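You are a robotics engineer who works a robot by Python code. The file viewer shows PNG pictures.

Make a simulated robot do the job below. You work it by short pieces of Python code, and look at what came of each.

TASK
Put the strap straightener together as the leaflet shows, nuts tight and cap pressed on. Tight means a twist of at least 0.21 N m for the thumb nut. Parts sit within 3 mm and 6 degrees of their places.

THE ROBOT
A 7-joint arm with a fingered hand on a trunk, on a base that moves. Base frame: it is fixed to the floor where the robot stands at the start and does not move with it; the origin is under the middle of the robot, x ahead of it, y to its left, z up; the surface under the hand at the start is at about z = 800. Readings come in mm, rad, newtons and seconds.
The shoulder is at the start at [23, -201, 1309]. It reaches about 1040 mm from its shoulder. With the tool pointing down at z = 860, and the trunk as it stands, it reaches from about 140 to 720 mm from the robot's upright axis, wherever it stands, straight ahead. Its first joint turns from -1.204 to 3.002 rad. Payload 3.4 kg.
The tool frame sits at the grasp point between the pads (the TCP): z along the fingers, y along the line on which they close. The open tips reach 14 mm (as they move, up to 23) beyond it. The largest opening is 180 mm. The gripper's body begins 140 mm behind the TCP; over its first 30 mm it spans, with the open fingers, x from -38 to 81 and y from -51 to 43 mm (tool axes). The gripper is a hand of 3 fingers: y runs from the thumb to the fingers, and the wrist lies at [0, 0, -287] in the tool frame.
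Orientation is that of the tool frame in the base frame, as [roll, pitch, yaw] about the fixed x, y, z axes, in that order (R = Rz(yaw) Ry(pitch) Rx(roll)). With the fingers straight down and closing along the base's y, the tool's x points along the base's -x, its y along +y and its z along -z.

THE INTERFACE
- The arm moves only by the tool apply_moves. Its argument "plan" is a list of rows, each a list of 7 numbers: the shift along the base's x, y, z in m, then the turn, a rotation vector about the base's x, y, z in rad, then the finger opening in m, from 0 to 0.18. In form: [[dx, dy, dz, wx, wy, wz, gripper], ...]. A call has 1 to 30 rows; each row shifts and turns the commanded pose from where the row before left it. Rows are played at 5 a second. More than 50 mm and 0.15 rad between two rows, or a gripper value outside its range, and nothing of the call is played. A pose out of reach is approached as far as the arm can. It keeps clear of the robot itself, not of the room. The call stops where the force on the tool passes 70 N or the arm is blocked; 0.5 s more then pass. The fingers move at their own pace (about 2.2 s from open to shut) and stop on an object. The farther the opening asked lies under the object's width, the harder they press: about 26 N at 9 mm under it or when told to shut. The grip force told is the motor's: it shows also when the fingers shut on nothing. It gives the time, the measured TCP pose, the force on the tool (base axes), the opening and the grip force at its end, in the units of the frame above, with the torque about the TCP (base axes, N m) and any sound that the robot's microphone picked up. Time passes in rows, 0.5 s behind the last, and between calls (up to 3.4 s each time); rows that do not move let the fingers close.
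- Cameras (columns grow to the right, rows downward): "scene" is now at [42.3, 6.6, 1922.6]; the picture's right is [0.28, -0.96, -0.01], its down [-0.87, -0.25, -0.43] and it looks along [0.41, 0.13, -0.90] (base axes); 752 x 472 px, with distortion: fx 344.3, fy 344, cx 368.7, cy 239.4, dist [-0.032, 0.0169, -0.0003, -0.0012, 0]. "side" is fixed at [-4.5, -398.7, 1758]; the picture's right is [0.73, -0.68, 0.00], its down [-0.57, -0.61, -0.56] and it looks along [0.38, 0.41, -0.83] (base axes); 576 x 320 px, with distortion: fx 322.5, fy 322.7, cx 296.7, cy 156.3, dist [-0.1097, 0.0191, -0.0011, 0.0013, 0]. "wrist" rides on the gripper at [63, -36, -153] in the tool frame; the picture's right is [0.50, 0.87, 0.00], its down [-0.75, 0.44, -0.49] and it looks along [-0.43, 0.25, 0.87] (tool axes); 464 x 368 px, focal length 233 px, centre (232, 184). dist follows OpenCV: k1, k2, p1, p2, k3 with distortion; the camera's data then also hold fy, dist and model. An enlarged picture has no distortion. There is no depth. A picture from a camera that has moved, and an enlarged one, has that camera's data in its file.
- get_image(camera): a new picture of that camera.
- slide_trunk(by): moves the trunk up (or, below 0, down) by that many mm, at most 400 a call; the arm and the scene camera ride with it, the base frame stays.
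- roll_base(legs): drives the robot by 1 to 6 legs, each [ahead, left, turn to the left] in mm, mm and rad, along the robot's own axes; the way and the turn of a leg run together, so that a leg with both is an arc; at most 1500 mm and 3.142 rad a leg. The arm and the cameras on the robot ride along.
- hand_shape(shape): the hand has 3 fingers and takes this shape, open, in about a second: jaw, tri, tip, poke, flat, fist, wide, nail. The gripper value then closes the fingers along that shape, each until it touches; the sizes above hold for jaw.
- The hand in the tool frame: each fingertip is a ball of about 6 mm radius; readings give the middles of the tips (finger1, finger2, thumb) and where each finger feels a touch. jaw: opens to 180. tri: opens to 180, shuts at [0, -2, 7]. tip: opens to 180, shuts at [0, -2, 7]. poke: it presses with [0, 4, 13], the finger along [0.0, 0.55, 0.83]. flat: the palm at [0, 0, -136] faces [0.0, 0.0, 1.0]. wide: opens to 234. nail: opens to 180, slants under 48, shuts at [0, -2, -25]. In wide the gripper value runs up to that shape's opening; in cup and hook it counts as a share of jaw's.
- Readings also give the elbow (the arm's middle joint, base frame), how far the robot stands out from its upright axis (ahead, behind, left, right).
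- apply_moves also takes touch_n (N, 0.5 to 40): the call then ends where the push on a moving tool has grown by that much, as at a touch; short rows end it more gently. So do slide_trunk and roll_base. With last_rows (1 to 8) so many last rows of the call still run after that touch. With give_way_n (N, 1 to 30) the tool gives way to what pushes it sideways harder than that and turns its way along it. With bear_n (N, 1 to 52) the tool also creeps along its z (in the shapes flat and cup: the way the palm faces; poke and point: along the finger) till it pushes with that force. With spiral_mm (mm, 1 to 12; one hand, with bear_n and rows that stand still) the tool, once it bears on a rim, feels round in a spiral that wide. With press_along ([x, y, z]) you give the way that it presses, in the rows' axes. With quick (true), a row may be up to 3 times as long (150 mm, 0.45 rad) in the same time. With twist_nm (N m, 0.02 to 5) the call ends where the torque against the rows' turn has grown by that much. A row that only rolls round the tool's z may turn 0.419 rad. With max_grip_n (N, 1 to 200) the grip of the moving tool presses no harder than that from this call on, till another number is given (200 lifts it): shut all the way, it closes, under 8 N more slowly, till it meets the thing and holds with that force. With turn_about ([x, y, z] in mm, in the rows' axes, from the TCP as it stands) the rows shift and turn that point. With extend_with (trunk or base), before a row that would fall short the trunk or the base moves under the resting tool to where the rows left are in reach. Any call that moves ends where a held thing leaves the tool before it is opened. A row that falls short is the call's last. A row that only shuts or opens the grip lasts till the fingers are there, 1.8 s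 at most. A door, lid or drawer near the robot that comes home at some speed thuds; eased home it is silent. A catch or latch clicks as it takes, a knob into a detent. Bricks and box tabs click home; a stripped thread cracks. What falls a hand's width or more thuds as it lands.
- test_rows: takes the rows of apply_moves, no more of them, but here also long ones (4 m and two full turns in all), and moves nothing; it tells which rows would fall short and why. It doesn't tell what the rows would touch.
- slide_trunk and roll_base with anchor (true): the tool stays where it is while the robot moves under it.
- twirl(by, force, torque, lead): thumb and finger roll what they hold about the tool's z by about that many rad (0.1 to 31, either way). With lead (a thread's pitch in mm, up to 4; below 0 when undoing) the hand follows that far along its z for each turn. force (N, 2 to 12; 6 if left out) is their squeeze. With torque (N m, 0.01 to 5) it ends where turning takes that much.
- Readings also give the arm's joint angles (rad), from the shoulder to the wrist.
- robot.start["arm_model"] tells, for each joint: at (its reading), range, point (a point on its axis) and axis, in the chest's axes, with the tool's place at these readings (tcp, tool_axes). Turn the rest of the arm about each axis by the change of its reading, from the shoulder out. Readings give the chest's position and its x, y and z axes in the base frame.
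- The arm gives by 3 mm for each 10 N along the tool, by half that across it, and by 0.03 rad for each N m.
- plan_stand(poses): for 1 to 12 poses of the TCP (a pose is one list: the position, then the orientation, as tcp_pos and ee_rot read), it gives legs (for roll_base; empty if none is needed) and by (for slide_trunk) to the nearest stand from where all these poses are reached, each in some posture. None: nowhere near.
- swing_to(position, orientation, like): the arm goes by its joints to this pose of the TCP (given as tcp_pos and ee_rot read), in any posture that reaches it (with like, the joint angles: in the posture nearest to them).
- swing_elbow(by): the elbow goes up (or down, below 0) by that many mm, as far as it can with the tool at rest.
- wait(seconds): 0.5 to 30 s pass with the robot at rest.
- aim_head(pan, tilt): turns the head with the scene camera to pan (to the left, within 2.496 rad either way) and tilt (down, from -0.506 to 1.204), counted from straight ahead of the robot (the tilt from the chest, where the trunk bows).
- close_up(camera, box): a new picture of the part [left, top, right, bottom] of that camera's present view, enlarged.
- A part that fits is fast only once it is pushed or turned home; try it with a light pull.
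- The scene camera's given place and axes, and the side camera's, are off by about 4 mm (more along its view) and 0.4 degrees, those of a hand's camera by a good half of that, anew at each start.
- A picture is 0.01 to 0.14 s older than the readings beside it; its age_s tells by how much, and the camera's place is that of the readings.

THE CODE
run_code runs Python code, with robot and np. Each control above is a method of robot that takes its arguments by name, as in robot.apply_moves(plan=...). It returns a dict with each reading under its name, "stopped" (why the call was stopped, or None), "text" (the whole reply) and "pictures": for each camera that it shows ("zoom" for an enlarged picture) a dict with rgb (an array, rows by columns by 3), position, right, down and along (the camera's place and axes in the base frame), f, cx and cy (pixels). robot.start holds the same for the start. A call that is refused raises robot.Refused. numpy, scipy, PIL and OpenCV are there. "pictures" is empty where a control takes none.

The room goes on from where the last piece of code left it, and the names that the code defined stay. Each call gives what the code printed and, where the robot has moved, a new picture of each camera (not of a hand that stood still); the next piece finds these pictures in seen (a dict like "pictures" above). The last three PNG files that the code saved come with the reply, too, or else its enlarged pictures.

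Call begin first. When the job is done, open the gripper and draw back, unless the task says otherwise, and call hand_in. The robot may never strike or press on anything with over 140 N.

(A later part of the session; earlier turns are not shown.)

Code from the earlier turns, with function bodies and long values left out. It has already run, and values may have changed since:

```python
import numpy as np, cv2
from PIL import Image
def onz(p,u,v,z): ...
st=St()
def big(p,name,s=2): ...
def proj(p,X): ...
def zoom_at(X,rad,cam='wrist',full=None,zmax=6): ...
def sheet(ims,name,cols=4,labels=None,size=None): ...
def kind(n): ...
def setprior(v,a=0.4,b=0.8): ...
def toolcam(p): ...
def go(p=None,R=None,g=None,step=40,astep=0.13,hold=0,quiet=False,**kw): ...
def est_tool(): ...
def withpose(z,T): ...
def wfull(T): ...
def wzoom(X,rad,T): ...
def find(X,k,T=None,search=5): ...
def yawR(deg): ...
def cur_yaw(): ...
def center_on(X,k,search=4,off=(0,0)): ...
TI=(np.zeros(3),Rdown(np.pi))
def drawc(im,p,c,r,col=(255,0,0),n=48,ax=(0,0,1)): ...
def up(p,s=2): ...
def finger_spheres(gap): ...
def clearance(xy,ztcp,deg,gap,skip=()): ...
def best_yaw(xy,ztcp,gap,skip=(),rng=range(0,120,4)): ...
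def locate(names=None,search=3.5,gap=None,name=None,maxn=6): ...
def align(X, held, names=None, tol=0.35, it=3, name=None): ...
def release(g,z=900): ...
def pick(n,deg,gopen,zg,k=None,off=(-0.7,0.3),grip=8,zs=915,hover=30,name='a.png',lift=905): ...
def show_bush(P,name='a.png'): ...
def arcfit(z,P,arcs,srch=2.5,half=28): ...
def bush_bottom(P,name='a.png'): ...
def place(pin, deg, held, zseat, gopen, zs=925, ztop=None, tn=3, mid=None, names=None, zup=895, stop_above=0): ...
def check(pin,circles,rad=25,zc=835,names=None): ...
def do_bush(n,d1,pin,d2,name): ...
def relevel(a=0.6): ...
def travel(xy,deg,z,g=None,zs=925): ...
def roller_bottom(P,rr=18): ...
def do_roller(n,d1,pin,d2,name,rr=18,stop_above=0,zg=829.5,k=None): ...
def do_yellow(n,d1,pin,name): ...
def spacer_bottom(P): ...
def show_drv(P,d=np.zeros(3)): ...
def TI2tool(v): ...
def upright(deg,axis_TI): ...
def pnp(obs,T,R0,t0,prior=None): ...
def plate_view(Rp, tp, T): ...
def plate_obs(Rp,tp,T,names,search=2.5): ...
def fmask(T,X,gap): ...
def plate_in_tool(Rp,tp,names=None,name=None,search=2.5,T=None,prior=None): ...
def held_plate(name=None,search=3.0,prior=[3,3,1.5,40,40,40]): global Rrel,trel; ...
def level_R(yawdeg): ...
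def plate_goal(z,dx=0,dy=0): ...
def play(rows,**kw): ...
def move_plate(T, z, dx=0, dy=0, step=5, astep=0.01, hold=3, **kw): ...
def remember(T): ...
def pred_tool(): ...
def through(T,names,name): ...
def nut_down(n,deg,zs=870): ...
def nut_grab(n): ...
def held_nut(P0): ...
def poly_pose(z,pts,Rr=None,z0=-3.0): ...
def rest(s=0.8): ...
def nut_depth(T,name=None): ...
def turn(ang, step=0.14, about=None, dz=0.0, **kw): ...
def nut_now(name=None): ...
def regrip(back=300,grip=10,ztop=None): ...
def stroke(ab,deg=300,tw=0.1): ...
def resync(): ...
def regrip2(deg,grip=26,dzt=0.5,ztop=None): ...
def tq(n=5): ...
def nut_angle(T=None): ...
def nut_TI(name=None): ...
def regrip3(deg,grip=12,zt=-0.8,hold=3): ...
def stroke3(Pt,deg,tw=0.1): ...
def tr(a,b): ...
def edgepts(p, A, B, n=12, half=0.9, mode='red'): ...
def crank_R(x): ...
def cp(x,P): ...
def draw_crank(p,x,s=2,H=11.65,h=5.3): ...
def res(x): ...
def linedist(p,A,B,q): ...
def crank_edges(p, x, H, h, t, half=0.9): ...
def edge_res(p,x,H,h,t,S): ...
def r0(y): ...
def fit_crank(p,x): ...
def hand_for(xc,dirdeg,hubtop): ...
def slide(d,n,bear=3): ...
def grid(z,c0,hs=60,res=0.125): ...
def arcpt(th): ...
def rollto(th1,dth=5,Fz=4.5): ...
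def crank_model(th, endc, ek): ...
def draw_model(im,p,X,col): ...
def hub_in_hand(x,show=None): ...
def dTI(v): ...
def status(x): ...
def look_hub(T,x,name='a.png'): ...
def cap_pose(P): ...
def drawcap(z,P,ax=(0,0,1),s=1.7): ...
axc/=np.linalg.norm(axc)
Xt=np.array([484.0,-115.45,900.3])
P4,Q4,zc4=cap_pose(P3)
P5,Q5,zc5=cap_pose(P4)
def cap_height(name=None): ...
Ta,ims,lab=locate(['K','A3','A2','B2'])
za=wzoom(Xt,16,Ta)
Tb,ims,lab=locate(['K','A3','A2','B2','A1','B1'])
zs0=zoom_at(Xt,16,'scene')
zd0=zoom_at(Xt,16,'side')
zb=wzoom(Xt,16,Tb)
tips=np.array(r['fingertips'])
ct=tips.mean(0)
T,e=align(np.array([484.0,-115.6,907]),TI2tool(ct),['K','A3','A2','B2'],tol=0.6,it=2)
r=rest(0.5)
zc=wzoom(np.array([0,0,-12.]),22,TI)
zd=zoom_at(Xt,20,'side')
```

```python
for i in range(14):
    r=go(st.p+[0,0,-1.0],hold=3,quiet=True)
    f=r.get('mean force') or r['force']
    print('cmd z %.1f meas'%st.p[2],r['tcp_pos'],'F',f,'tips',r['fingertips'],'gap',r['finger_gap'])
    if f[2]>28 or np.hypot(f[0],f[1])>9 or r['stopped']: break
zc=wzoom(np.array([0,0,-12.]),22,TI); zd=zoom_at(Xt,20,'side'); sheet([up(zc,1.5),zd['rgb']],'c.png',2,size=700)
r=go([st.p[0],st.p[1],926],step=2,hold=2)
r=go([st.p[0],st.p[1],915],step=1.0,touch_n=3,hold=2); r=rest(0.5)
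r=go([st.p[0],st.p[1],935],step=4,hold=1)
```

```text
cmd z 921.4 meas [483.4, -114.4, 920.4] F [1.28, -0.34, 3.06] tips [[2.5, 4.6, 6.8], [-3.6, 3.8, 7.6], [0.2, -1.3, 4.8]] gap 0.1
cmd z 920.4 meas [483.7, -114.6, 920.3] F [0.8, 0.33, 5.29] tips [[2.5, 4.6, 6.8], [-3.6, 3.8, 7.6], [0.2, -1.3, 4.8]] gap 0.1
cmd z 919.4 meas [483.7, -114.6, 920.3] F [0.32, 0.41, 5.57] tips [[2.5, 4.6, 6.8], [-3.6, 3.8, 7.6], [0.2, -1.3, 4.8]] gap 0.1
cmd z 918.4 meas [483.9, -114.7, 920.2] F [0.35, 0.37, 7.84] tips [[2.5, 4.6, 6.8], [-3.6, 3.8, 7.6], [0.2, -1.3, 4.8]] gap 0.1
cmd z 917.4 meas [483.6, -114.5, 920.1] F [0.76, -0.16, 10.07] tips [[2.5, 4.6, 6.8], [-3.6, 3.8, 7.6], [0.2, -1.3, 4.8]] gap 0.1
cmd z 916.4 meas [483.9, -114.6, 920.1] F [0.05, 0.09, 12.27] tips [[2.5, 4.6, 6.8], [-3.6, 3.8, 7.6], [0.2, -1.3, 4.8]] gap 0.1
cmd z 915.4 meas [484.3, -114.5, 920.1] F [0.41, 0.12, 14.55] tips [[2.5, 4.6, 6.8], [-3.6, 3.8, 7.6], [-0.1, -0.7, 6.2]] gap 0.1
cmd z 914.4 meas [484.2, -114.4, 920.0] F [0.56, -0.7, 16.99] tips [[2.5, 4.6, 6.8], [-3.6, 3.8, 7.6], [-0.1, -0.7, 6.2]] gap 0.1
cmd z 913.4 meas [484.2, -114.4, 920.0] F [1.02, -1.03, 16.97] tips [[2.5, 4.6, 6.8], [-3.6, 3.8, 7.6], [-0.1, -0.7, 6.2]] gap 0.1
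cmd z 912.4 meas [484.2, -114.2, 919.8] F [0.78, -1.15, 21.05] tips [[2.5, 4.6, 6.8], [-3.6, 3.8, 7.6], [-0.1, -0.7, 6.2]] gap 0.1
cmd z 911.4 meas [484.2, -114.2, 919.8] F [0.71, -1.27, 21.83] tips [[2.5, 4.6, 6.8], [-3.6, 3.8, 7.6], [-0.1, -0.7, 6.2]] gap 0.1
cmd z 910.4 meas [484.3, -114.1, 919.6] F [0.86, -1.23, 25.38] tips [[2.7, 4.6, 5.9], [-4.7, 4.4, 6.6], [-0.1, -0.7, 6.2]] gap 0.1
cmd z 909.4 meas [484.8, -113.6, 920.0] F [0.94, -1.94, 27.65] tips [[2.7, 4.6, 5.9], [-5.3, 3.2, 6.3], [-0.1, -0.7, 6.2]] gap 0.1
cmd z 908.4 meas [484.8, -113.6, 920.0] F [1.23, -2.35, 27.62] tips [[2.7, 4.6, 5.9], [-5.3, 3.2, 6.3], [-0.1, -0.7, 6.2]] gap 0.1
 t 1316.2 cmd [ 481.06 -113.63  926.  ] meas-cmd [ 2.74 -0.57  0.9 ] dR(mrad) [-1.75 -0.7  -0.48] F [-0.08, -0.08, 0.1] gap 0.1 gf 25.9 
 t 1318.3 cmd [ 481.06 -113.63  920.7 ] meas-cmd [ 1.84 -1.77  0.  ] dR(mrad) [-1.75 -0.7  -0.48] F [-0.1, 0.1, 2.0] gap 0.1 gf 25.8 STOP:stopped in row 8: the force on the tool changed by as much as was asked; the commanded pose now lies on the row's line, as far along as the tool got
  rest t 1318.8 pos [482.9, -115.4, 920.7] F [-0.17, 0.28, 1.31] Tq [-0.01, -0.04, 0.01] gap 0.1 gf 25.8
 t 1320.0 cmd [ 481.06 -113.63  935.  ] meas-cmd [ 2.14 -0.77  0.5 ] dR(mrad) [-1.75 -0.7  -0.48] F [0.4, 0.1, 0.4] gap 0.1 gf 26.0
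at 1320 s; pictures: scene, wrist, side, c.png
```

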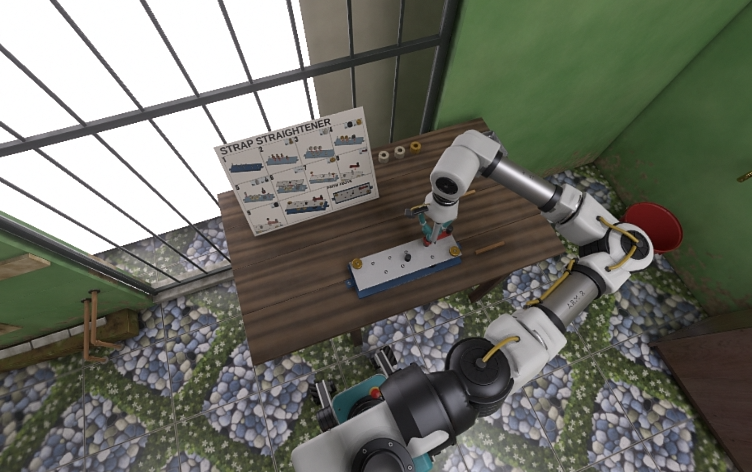

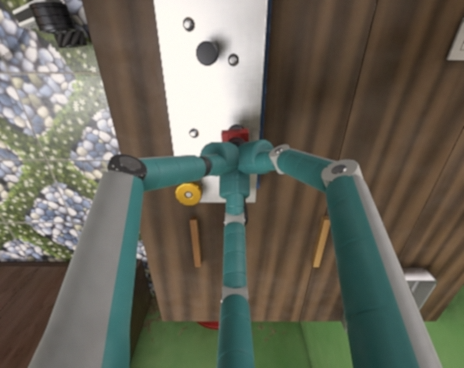

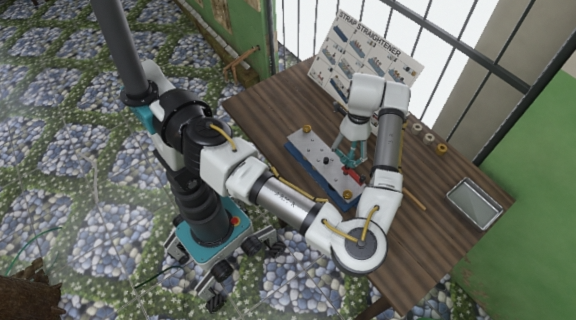

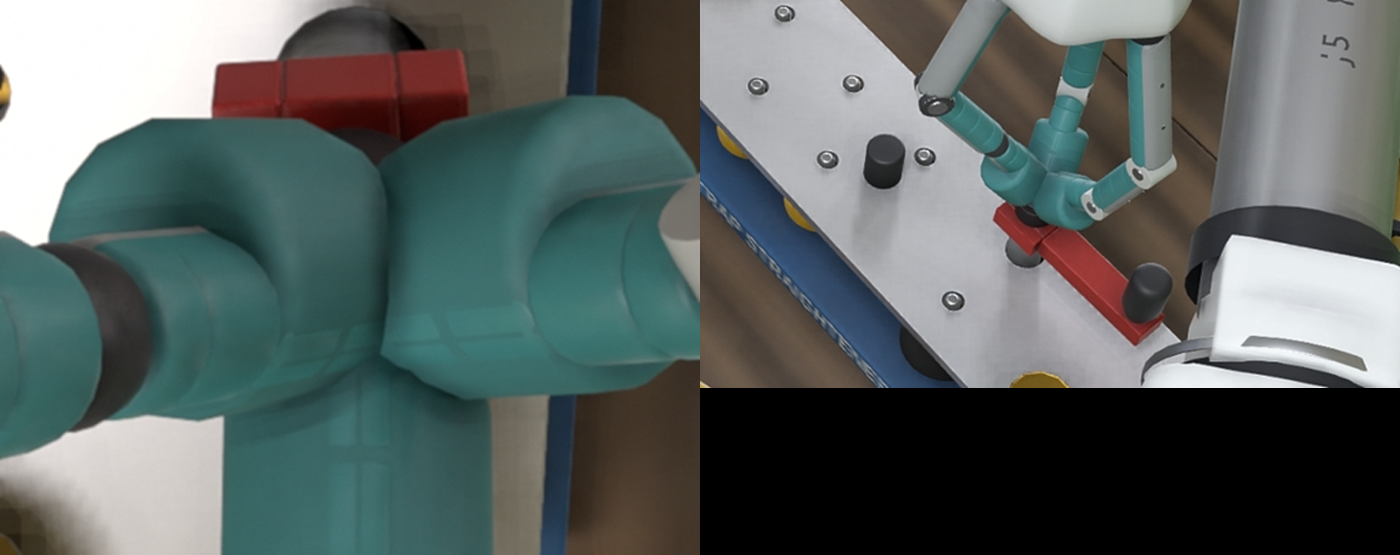

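```python
r=go(g=0.034,hold=4,quiet=True)
T,ims,lab=locate(['A3','A2','B2'])
Pcap,sc,s,im,z=find(np.array([484.0,-115.6,902.6]),'cap',T,3); print('cap rim',Pcap,sc,s)
d,e,im1,z=center_on(Pcap,'cap',3,(-0.5,1.2))
r=go(st.p+d,quiet=True)
r=go([st.p[0],st.p[1],906],step=4,touch_n=3,hold=2)
d,e,im2,z=center_on(Pcap,'cap',3,(-0.5,1.2)); print(d)
if np.linalg.norm(d)>0.6: r=go(st.p+0.8*d,hold=1,quiet=True)
r=go(g=0.0,hold=4,max_grip_n=6); print(r.get('touch'))
zA=wzoom(np.array([0,0,-8.]),22,TI); z0=st.p[2]
for i in range(7):
    r=go(st.p+[0,0,0.8],hold=3,quiet=True); f=r.get('mean force') or r['force']
    print('cmd z %.1f meas'%st.p[2],r['tcp_pos'],'F',f,'gap',r['finger_gap'],r.get('touch'))
    if f[2]<-2.6 or r['stopped']: break
zB=wzoom(np.array([0,0,-8.]),22,TI); zd=zoom_at(Xt,20,'side')
sheet([up(zA,1.5),up(zB,1.5),zd['rgb']],'c.png',2,size=700)
```

```text
locate: shift [-0.05 -0.51  0.05 -0.14  0.02  0.11] res {'A3': 0.01, 'B2': 0.01} tool-cmd [ 0.85 -0.78  0.21]
cap rim [ 483.83 -116.85  902.6 ] 1.003 2.0488317688062043
  part in tool [-0.81  2.93 32.56] scale 1.003 score 2.1
 t 1324.4 cmd [ 482.27 -114.9   906.  ] meas-cmd [2.63 0.8  2.  ] dR(mrad) [-1.75 -0.7  -0.48] F [0.1, 0.4, -0.28] gap 34.3 gf 0.1 
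  part in tool [-1.04  0.92  4.2 ] scale 0.982 score 2.1
[-0.54 -0.28  0.  ]
 t 1326.8 cmd [ 481.84 -115.12  906.  ] meas-cmd [ 3.56 -0.58  0.4 ] dR(mrad) [-1.75 -0.7  -0.48] F [-0.16, -0.23, 0.11] gap 14.4 gf 4.1 
[[7.5, 4.6, 4.6], [-9.2, 6.0, 5.7], [-1.9, -6.9, 6.1]]
cmd z 906.8 meas [485.0, -115.2, 906.6] F [-0.08, -0.45, -0.08] gap 14.4 [[7.0, 4.8, 5.5], [-8.8, 6.9, 5.7], [-1.2, -6.2, 5.9]]
cmd z 907.6 meas [483.4, -114.9, 908.3] F [0.09, -0.35, 0.12] gap 14.4 [[7.1, 4.9, 5.9], [-9.0, 6.2, 5.7], [-0.9, -7.0, 5.8]]
cmd z 908.4 meas [483.4, -114.9, 908.3] F [0.22, -0.05, 0.01] gap 14.4 [[7.0, 6.4, 6.2], [-8.6, 6.0, 6.6], [-1.4, -7.1, 6.1]]
cmd z 909.2 meas [483.2, -115.2, 908.7] F [-0.27, 0.48, -3.08] gap 13.9 [[7.7, 5.3, 5.9], [-9.9, 5.4, 5.1], [-1.0, -7.1, 7.2]]
at 1331 s; pictures: scene, wrist, side, c.png
```

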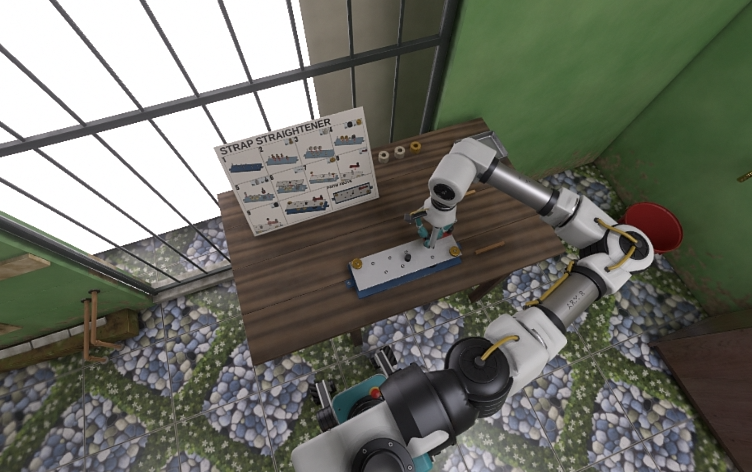

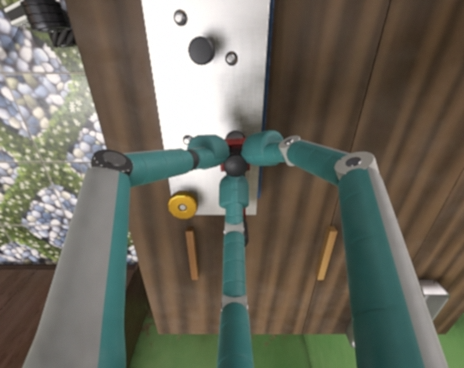

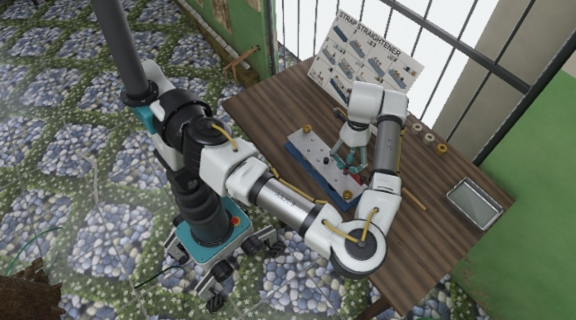

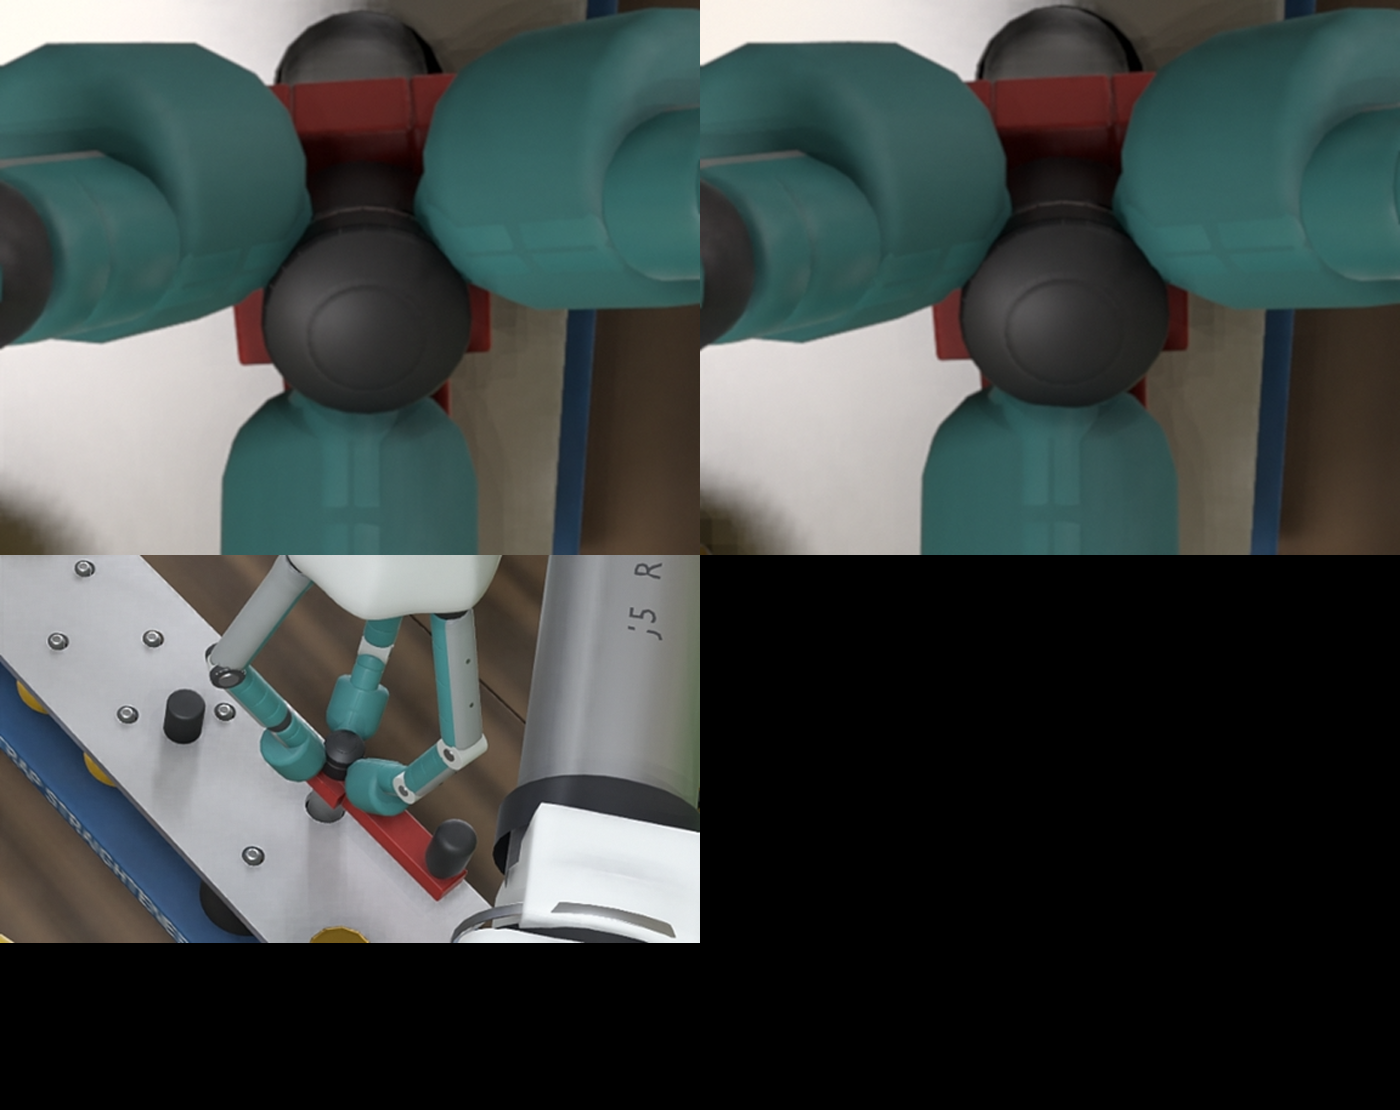

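```python
r=go([st.p[0],st.p[1],905.2],step=1.0,touch_n=5,hold=2)
r=go(g=0.036,hold=3,quiet=True)
r=go(st.p+[0,0,45],step=6,touch_n=3,hold=1,quiet=True)
r=go([474,-205,955],g=0.10,step=15,hold=3)
T,ims,lab=locate(['K','A3','A2','B2']); remember(T)
c0=np.array([478,-145,887.5]); zw=wzoom(c0,58,T); Image.fromarray(grid(zw,c0,50,0.11)).save('a.png'); print(zw['position'])
def crank_dir(zw,T,a0=-93):
    out=[]
    for v in (-8,8):
        u=np.array([np.cos(np.radians(a0)),np.sin(np.radians(a0)),0]); n=np.array([-u[1],u[0],0]); c=np.array([484.0,-115.8,887.5])
        q=edgepts(zw,c+12*u+v*n,c+52*u+v*n,n=20,half=3)
        X=np.array([onz(zw,a,b,887.5) for a,b in q]); k=np.polyfit(X[:,1],X[:,0],1); out.append(-90-np.degrees(np.arctan(k[0])))
    return out
print(crank_dir(zw,T))
```

```text
t 1332.4 cmd [ 481.84 -115.12  905.2 ] meas-cmd [ 1.26 -1.28  0.3 ] dR(mrad) [-1.75 -0.7  -0.48] F [-0.36, 0.42, -0.05] gap 13.9 gf 4.5 
 t 1338.5 cmd [ 474. -205.  955.] meas-cmd [2.2 0.1 1. ] dR(mrad) [-1.75 -0.7  -0.48] F [0.44, -0.21, -0.04] gap 99.7 gf 0.1 
  locate: shift [ 0.29 -0.35 -0.08 -0.17 -0.12 -0.06] res {'K': 0.01} tool-cmd [ 1.17 -0.31  0.32]
[ 480.67 -134.21 1106.66]
[np.float64(-92.18650733063504), np.float64(-93.04540573547037)]
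at 1339 s; pictures: scene, wrist, side, a.png
```

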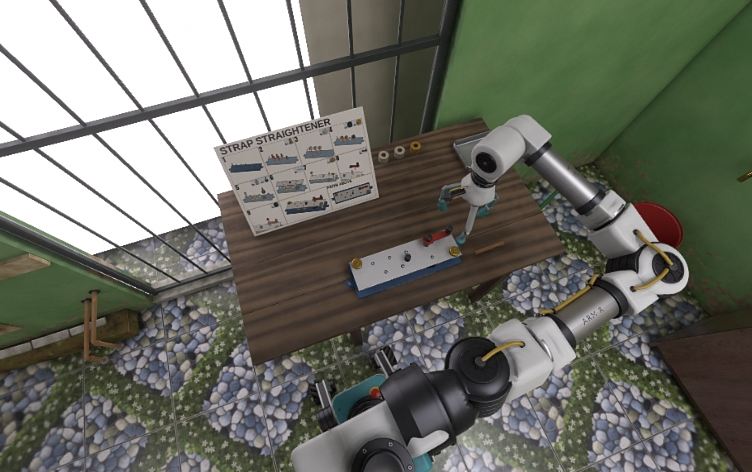

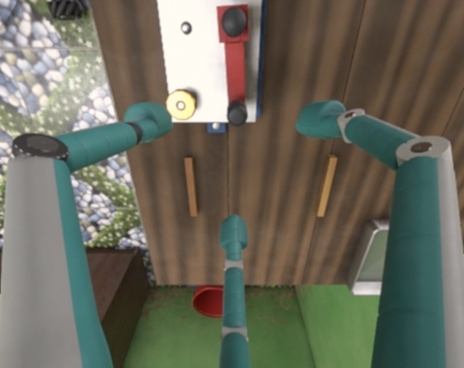

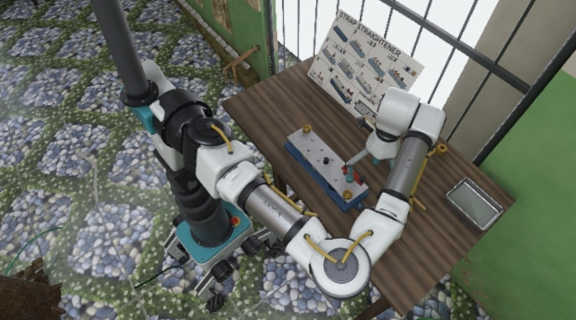

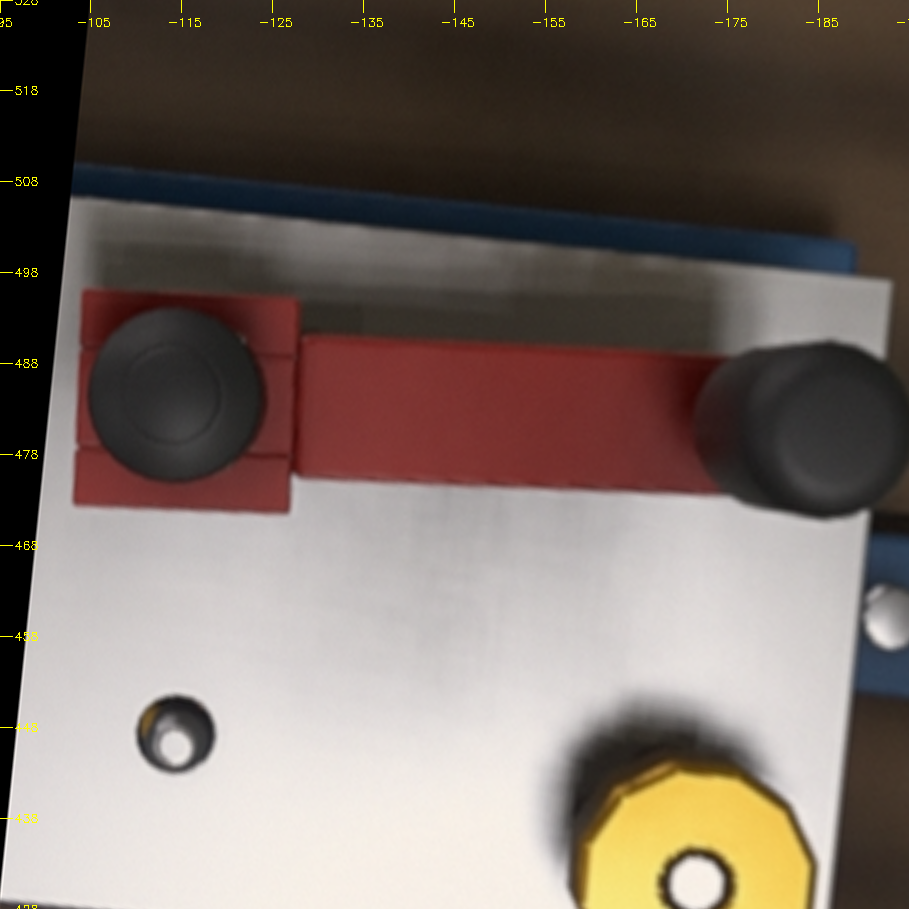

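```python
kn=np.array([484.0+62*np.cos(np.radians(-92.6)),-115.8+62*np.sin(np.radians(-92.6)),0]); print(kn)
r=go([kn[0]-15,kn[1],950],yawR(206),g=0.06,step=12,astep=0.08,hold=3); print(r['fingertips'],r['joint angles'])
r=go([st.p[0],st.p[1],911],step=5,touch_n=2.5,hold=2)
T,ims,lab=locate(['K','A3','A2','B2']); remember(T)
tp=[T[0]+T[1]@np.array(t) for t in r['fingertips']]; print(tp)
zw=wzoom(np.array([480,-160,895.]),50,T); Image.fromarray(grid(zw,np.array([478,-160,904.]),50,0.11)).save('a.png')
```

```text
[ 481.19 -177.74    0.  ]
 t 1340.6 cmd [ 466.19 -177.74  950.  ] meas-cmd [ 3.51 -1.46  1.7 ] dR(mrad) [-2.31  1.1  -3.78] F [0.21, -0.01, 0.05] gap 60.5 gf 0.0 
[[30.7, 18.0, 6.7], [-30.6, 18.1, 7.2], [0.3, -35.5, 6.9]] [1.292, 1.597, -1.031, 1.99, -1.497, 1.728, -1.62]
 t 1342.8 cmd [ 466.19 -177.74  911.  ] meas-cmd [2.41 1.34 0.2 ] dR(mrad) [-2.31  1.1  -1.78] F [0.51, 0.22, -0.22] gap 60.5 gf 0.1 
  locate: shift [ 0.75  0.09 -0.23 -0.04 -0.19 -0.21] res {'K': 0.01} tool-cmd [ 1.71  0.63 -0.15]
[array([ 503.37, -179.9 ,  904.13]), array([ 448.28, -206.77,  903.72]), array([ 452.65, -145.06,  903.9 ])]
at 1343 s; pictures: scene, wrist, side, a.png
```

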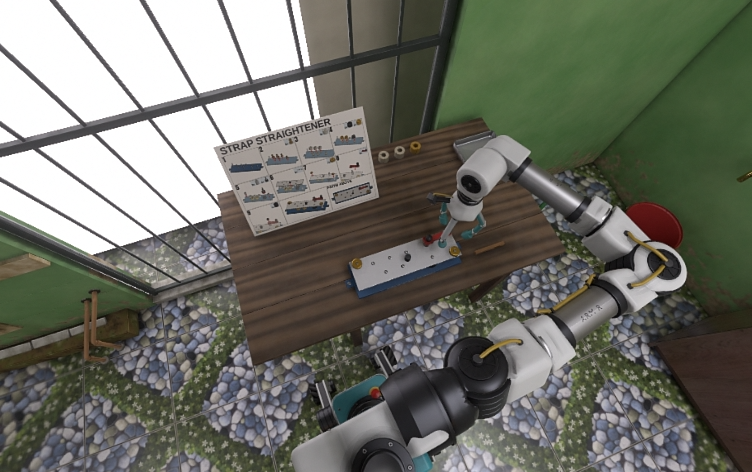

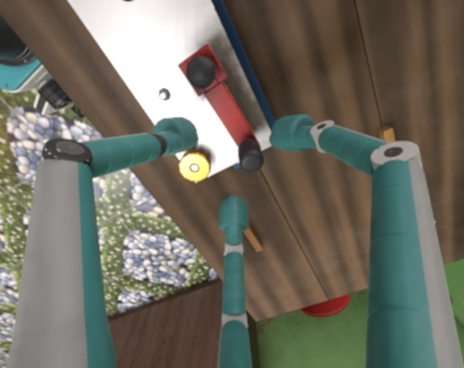

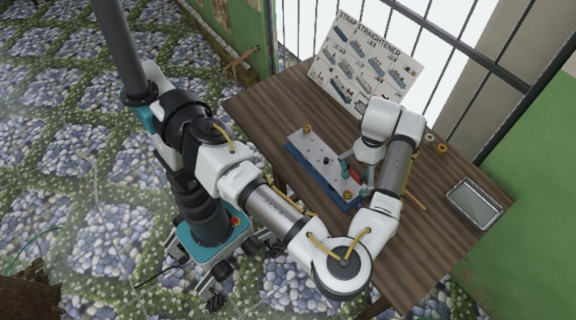

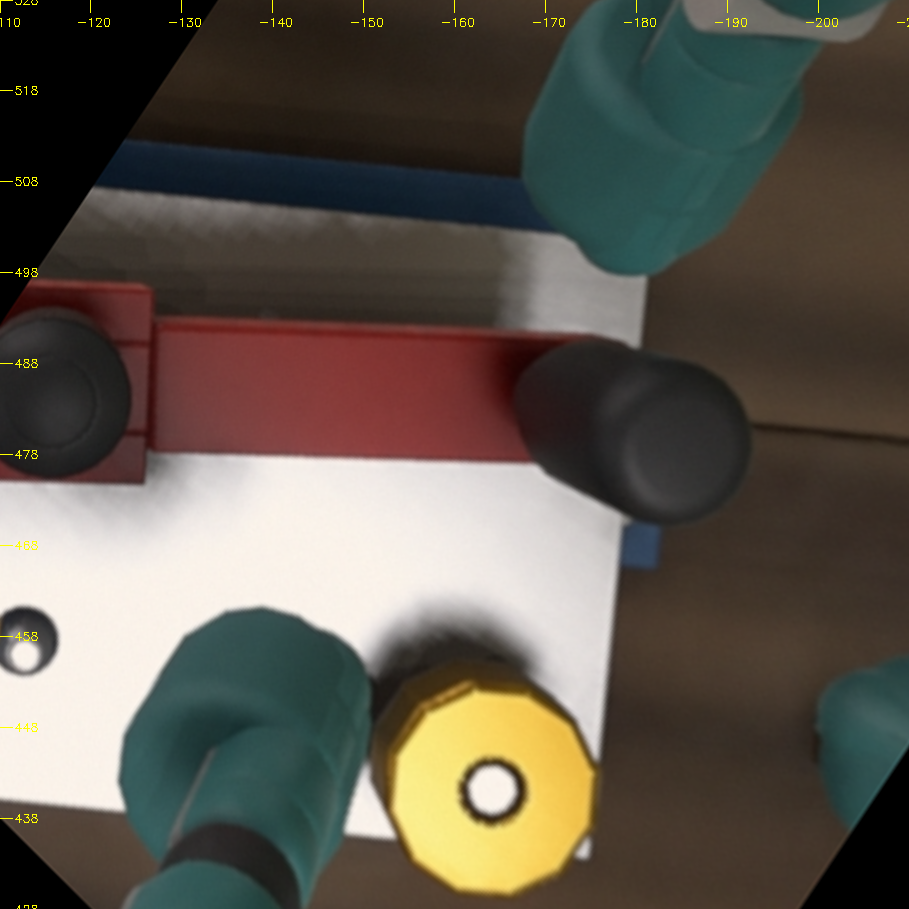

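```python
def cdir():
    T,ims,lab=locate(['K','A3','A2','B2'])
    zw=wzoom(np.array([482,-145,887.5]),40,T)
    a=crank_dir(zw,T,-94.5); print('  dir',np.round(a,2)); return zw
zw=cdir()
r=go(st.p+[-11.3,1.5,0],step=1.2,touch_n=3,hold=3); print(r.get('touch')); zw=cdir()
r=go(st.p+[4,0,0],step=1.5,hold=3); zw=cdir()
Image.fromarray(grid(zw,np.array([478,-145,887.5]),50,0.11)).save('a.png')
```

```text
locate: shift [ 0.75  0.09 -0.23 -0.04 -0.19 -0.21] res {'K': 0.01} tool-cmd [ 1.71  0.63 -0.15]
  dir [-91.74 -94.05]
 t 1345.6 cmd [ 454.89 -176.24  911.  ] meas-cmd [ 2.41 -0.46  0.1 ] dR(mrad) [-1.41  1.54 -1.79] F [-0.07, -0.24, 0.03] gap 60.3 gf 0.1 
None
  locate: shift [ 0.86 -1.14 -0.26 -0.31 -0.2  -0.16] res {'K': 0.02} tool-cmd [ 1.83 -1.32 -0.22]
  dir [-94.53 -95.73]
 t 1346.9 cmd [ 458.89 -176.24  911.  ] meas-cmd [ 2.41 -0.66  0.9 ] dR(mrad) [-2.31  1.1  -1.78] F [-0.09, -0.22, 0.04] gap 60.3 gf 0.0 
  locate: shift [ 0.12 -0.1  -0.04 -0.03 -0.03 -0.02] res {'K': 0.0} tool-cmd [ 1.08 -0.36  0.32]
  dir [-94.16 -94.61]
at 1347 s; pictures: scene, wrist, side, a.png
```

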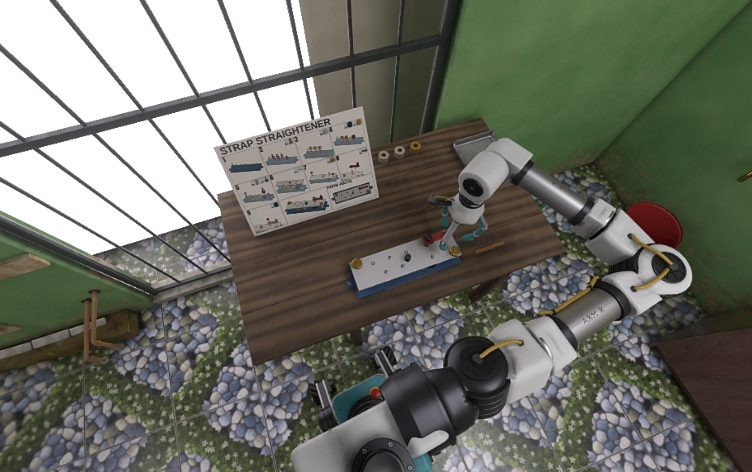

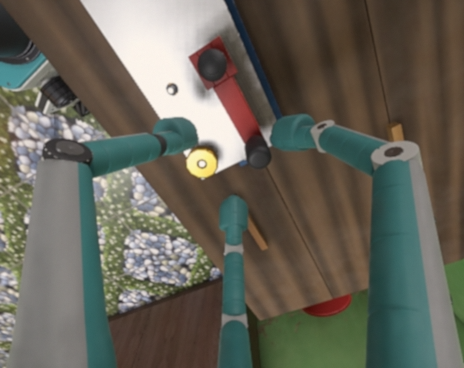

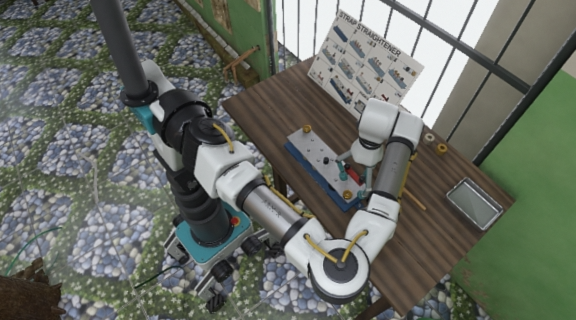

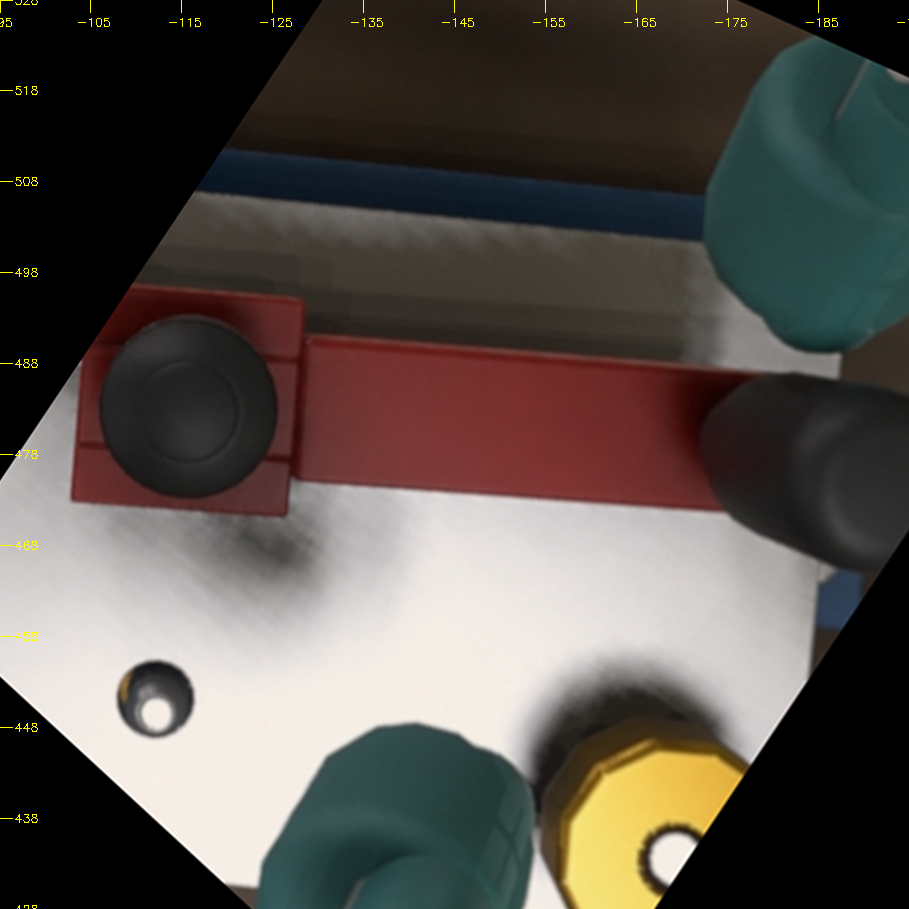

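```python
r=go(st.p+[-5.6,0,0],step=1.0,touch_n=3,hold=3); zw=cdir()
r=go(st.p+[7,0,0],step=2,hold=2); zw=cdir()
r=go(st.p+[0,0,50],step=7,touch_n=3,hold=1,quiet=True)
r=go([474,-200,965],yawR(234),g=0.10,step=15,hold=3)
T,ims,lab=locate(['K','A3','A2','B2']); remember(T); Tf1=T
c0=np.array([478,-145,887.5]); zf1=wzoom(c0,62,T); Image.fromarray(grid(zf1,c0,50,0.11)).save('a.png'); print(crank_dir(zf1,T,-95.7))
```

```text
t 1348.9 cmd [ 453.29 -176.24  911.  ] meas-cmd [ 3.11 -1.06 -1.2 ] dR(mrad) [-1.41  1.54 -1.79] F [0.21, 0.26, -0.05] gap 60.3 gf 0.0 
  locate: shift [ 0.24 -0.84 -0.09 -0.2  -0.06 -0.02] res {'K': 0.01} tool-cmd [ 1.48 -1.27 -0.57]
  dir [-95.97 -96.47]
 t 1350.2 cmd [ 460.29 -176.24  911.  ] meas-cmd [ 3.11 -0.76 -0.2 ] dR(mrad) [-2.31  1.1  -1.78] F [-0.3, 0.03, -0.69] gap 60.3 gf 0.1 
  locate: shift [ 0.45 -1.35 -0.17 -0.34 -0.11 -0.01] res {'K': 0.02} tool-cmd [ 1.7  -1.65 -0.25]
  dir [-95.56 -96.44]
 t 1354.1 cmd [ 474. -200.  965.] meas-cmd [ 3.8 -1.6  0.3] dR(mrad) [-1.31 -3.49 -1.48] F [-0.02, -0.07, 0.09] gap 98.6 gf 0.0 
  locate: shift [ 1.28 -0.5  -0.24 -0.3  -0.58 -0.39] res {'K': 0.02} tool-cmd [ 2.8  -1.14 -0.12]
[np.float64(-96.09558939732271), np.float64(-96.82982429472014)]
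at 1354 s; pictures: scene, wrist, side, a.png
```

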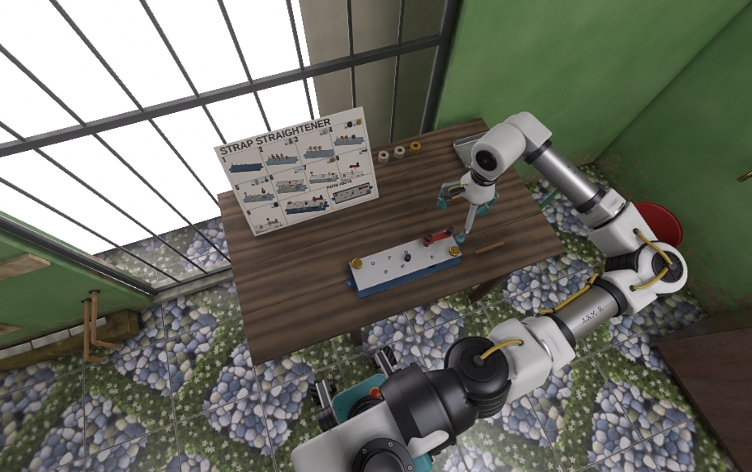

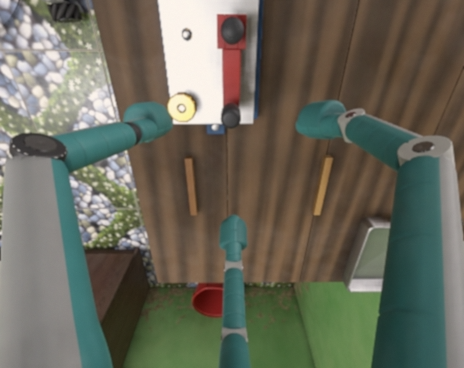

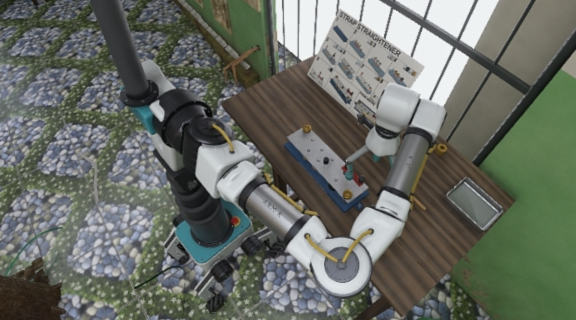

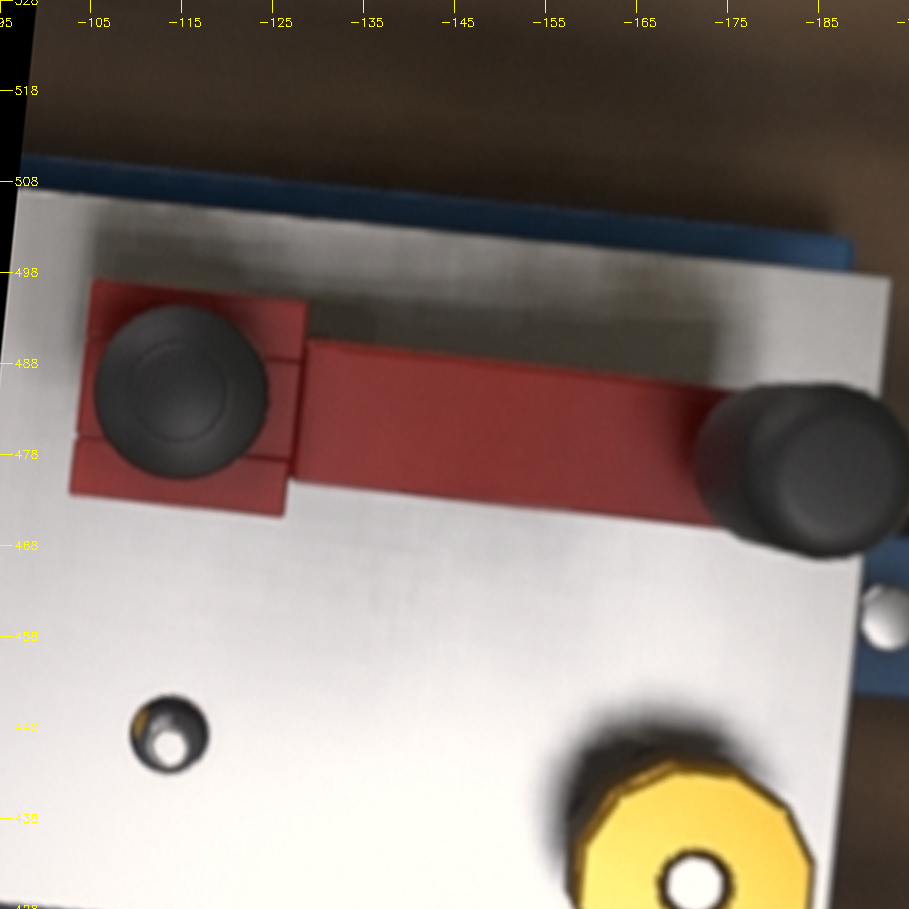

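```python
r=go([600,-190,965],yawR(135),g=0.10,step=25,astep=0.1,quiet=True)
r=go([600,-190,885],step=15,touch_n=4,hold=3)
T=est_tool(); print(T[0])
zv=wzoom(np.array([480,-140,880.]),62,T); im=up(zv,2.4)
a=np.radians(-96.3); u=np.array([np.cos(a),np.sin(a),0]); n=np.array([-u[1],u[0],0]); c=np.array([484.2,-115.7,0]); ez=np.array([0,0,1.])
im2=im.copy()
for zz in (877.8,887.8):
    cv2.polylines(im2,[(proj(zv,np.array([c+12*u+8*n+zz*ez,c+71*u+8*n+zz*ez]))*2.4).astype(np.int32)],False,(0,255,0),1)
    cv2.polylines(im2,[(proj(zv,np.array([c-12*u+12*n+zz*ez,c+12*u+12*n+zz*ez]))*2.4).astype(np.int32)],False,(0,255,0),1)
drawc(im2,zv,c+888*ez,8.95,(255,255,0),24); drawc(im2,zv,c+902.2*ez,8.9,(255,255,0),24)
Image.fromarray(im2).save('a.png')
zc=wzoom(np.array([484,-115.6,890.]),20,T); big(zc,'b.png',2)
```

```text
t 1362.4 cmd [ 600. -190.  885.] meas-cmd [ 4.  -0.8  0.9] dR(mrad) [ 1.    1.83 -0.6 ] F [0.42, -0.28, -0.05] gap 98.6 gf 0.1 
[ 601.6  -190.32  885.36]
at 1362 s; pictures: scene, wrist, side, a.png, b.png
```

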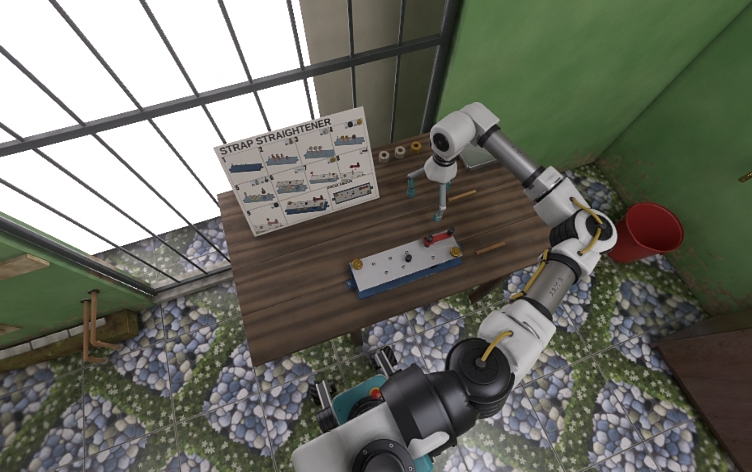

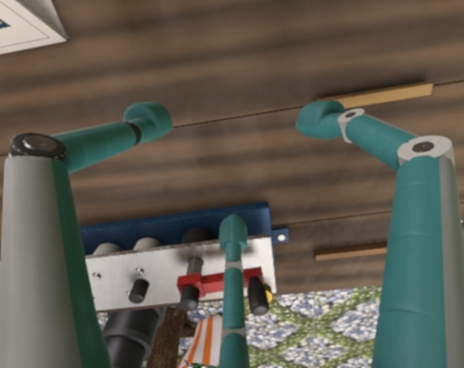

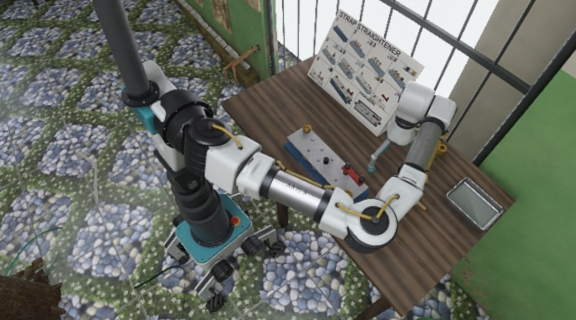

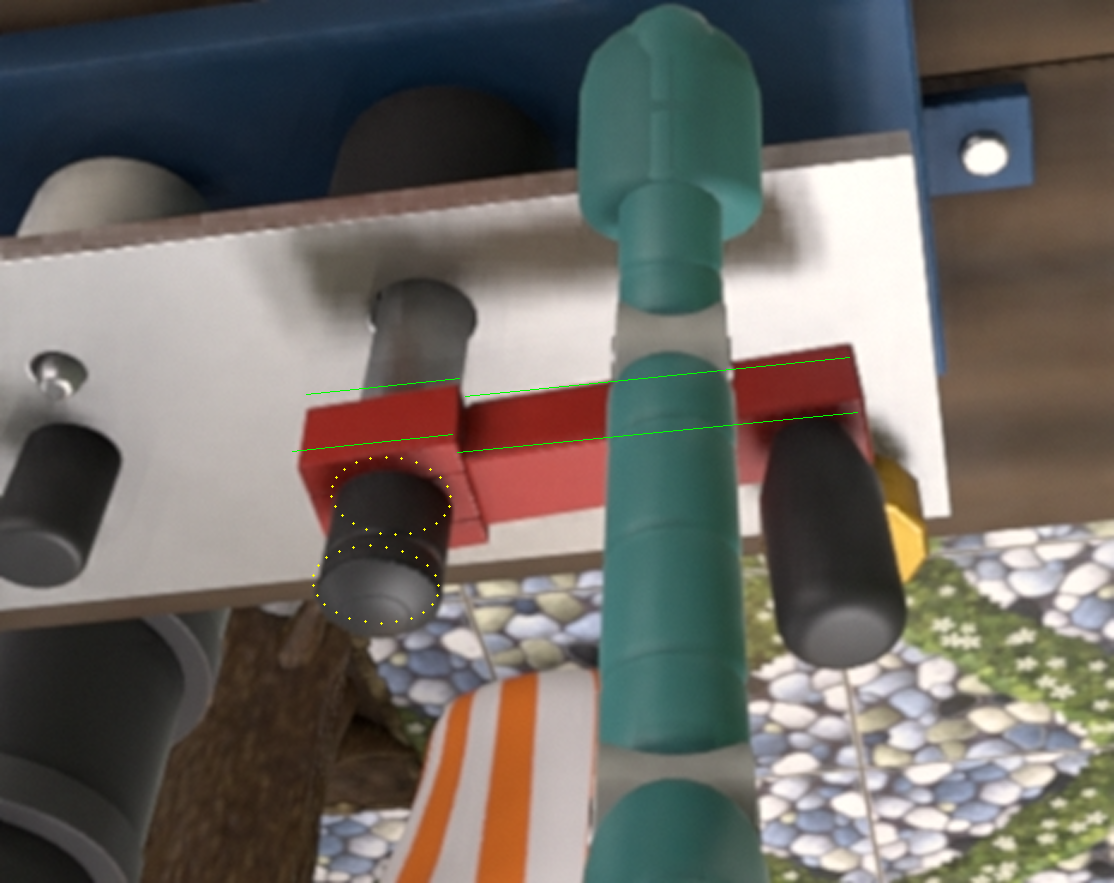

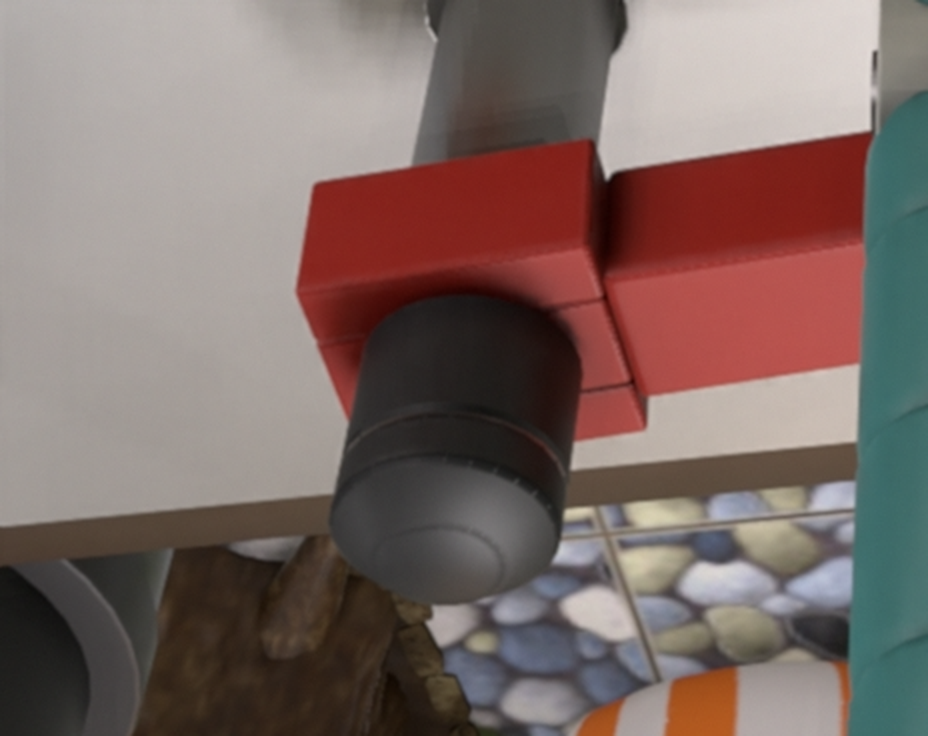

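```python
r=go([600,-200,1010],step=20,quiet=True)
r=go([520,-380,1040],yawR(150),step=25,hold=3)
r=robot.wait(seconds=3); st.r=r; print(r['finger_gap'], r['tcp_pos'])
zs=zoom_at(np.array([480,-40,840.]),150,'scene'); big(zs,'a.png',1.6)
zd=zoom_at(np.array([480,-40,840.]),140,'side')
s0=robot.start['pictures']['scene']; 
zz=zoom_at(np.array([720,-260,810.]),260,'scene')
sheet([zz['rgb'],s0['rgb']],'b.png',2); big(zd,'c.png',1.8)
```

```text
t 1366.7 cmd [ 520. -380. 1040.] meas-cmd [ 2.5  0.4 -0.5] dR(mrad) [ 2.75 -0.43  1.6 ] F [0.29, -0.22, 0.26] gap 98.6 gf 0.0 
98.6 [521.1, -378.8, 1039.3]
at 1370 s; pictures: scene, wrist, side, a.png, b.png, c.png
```

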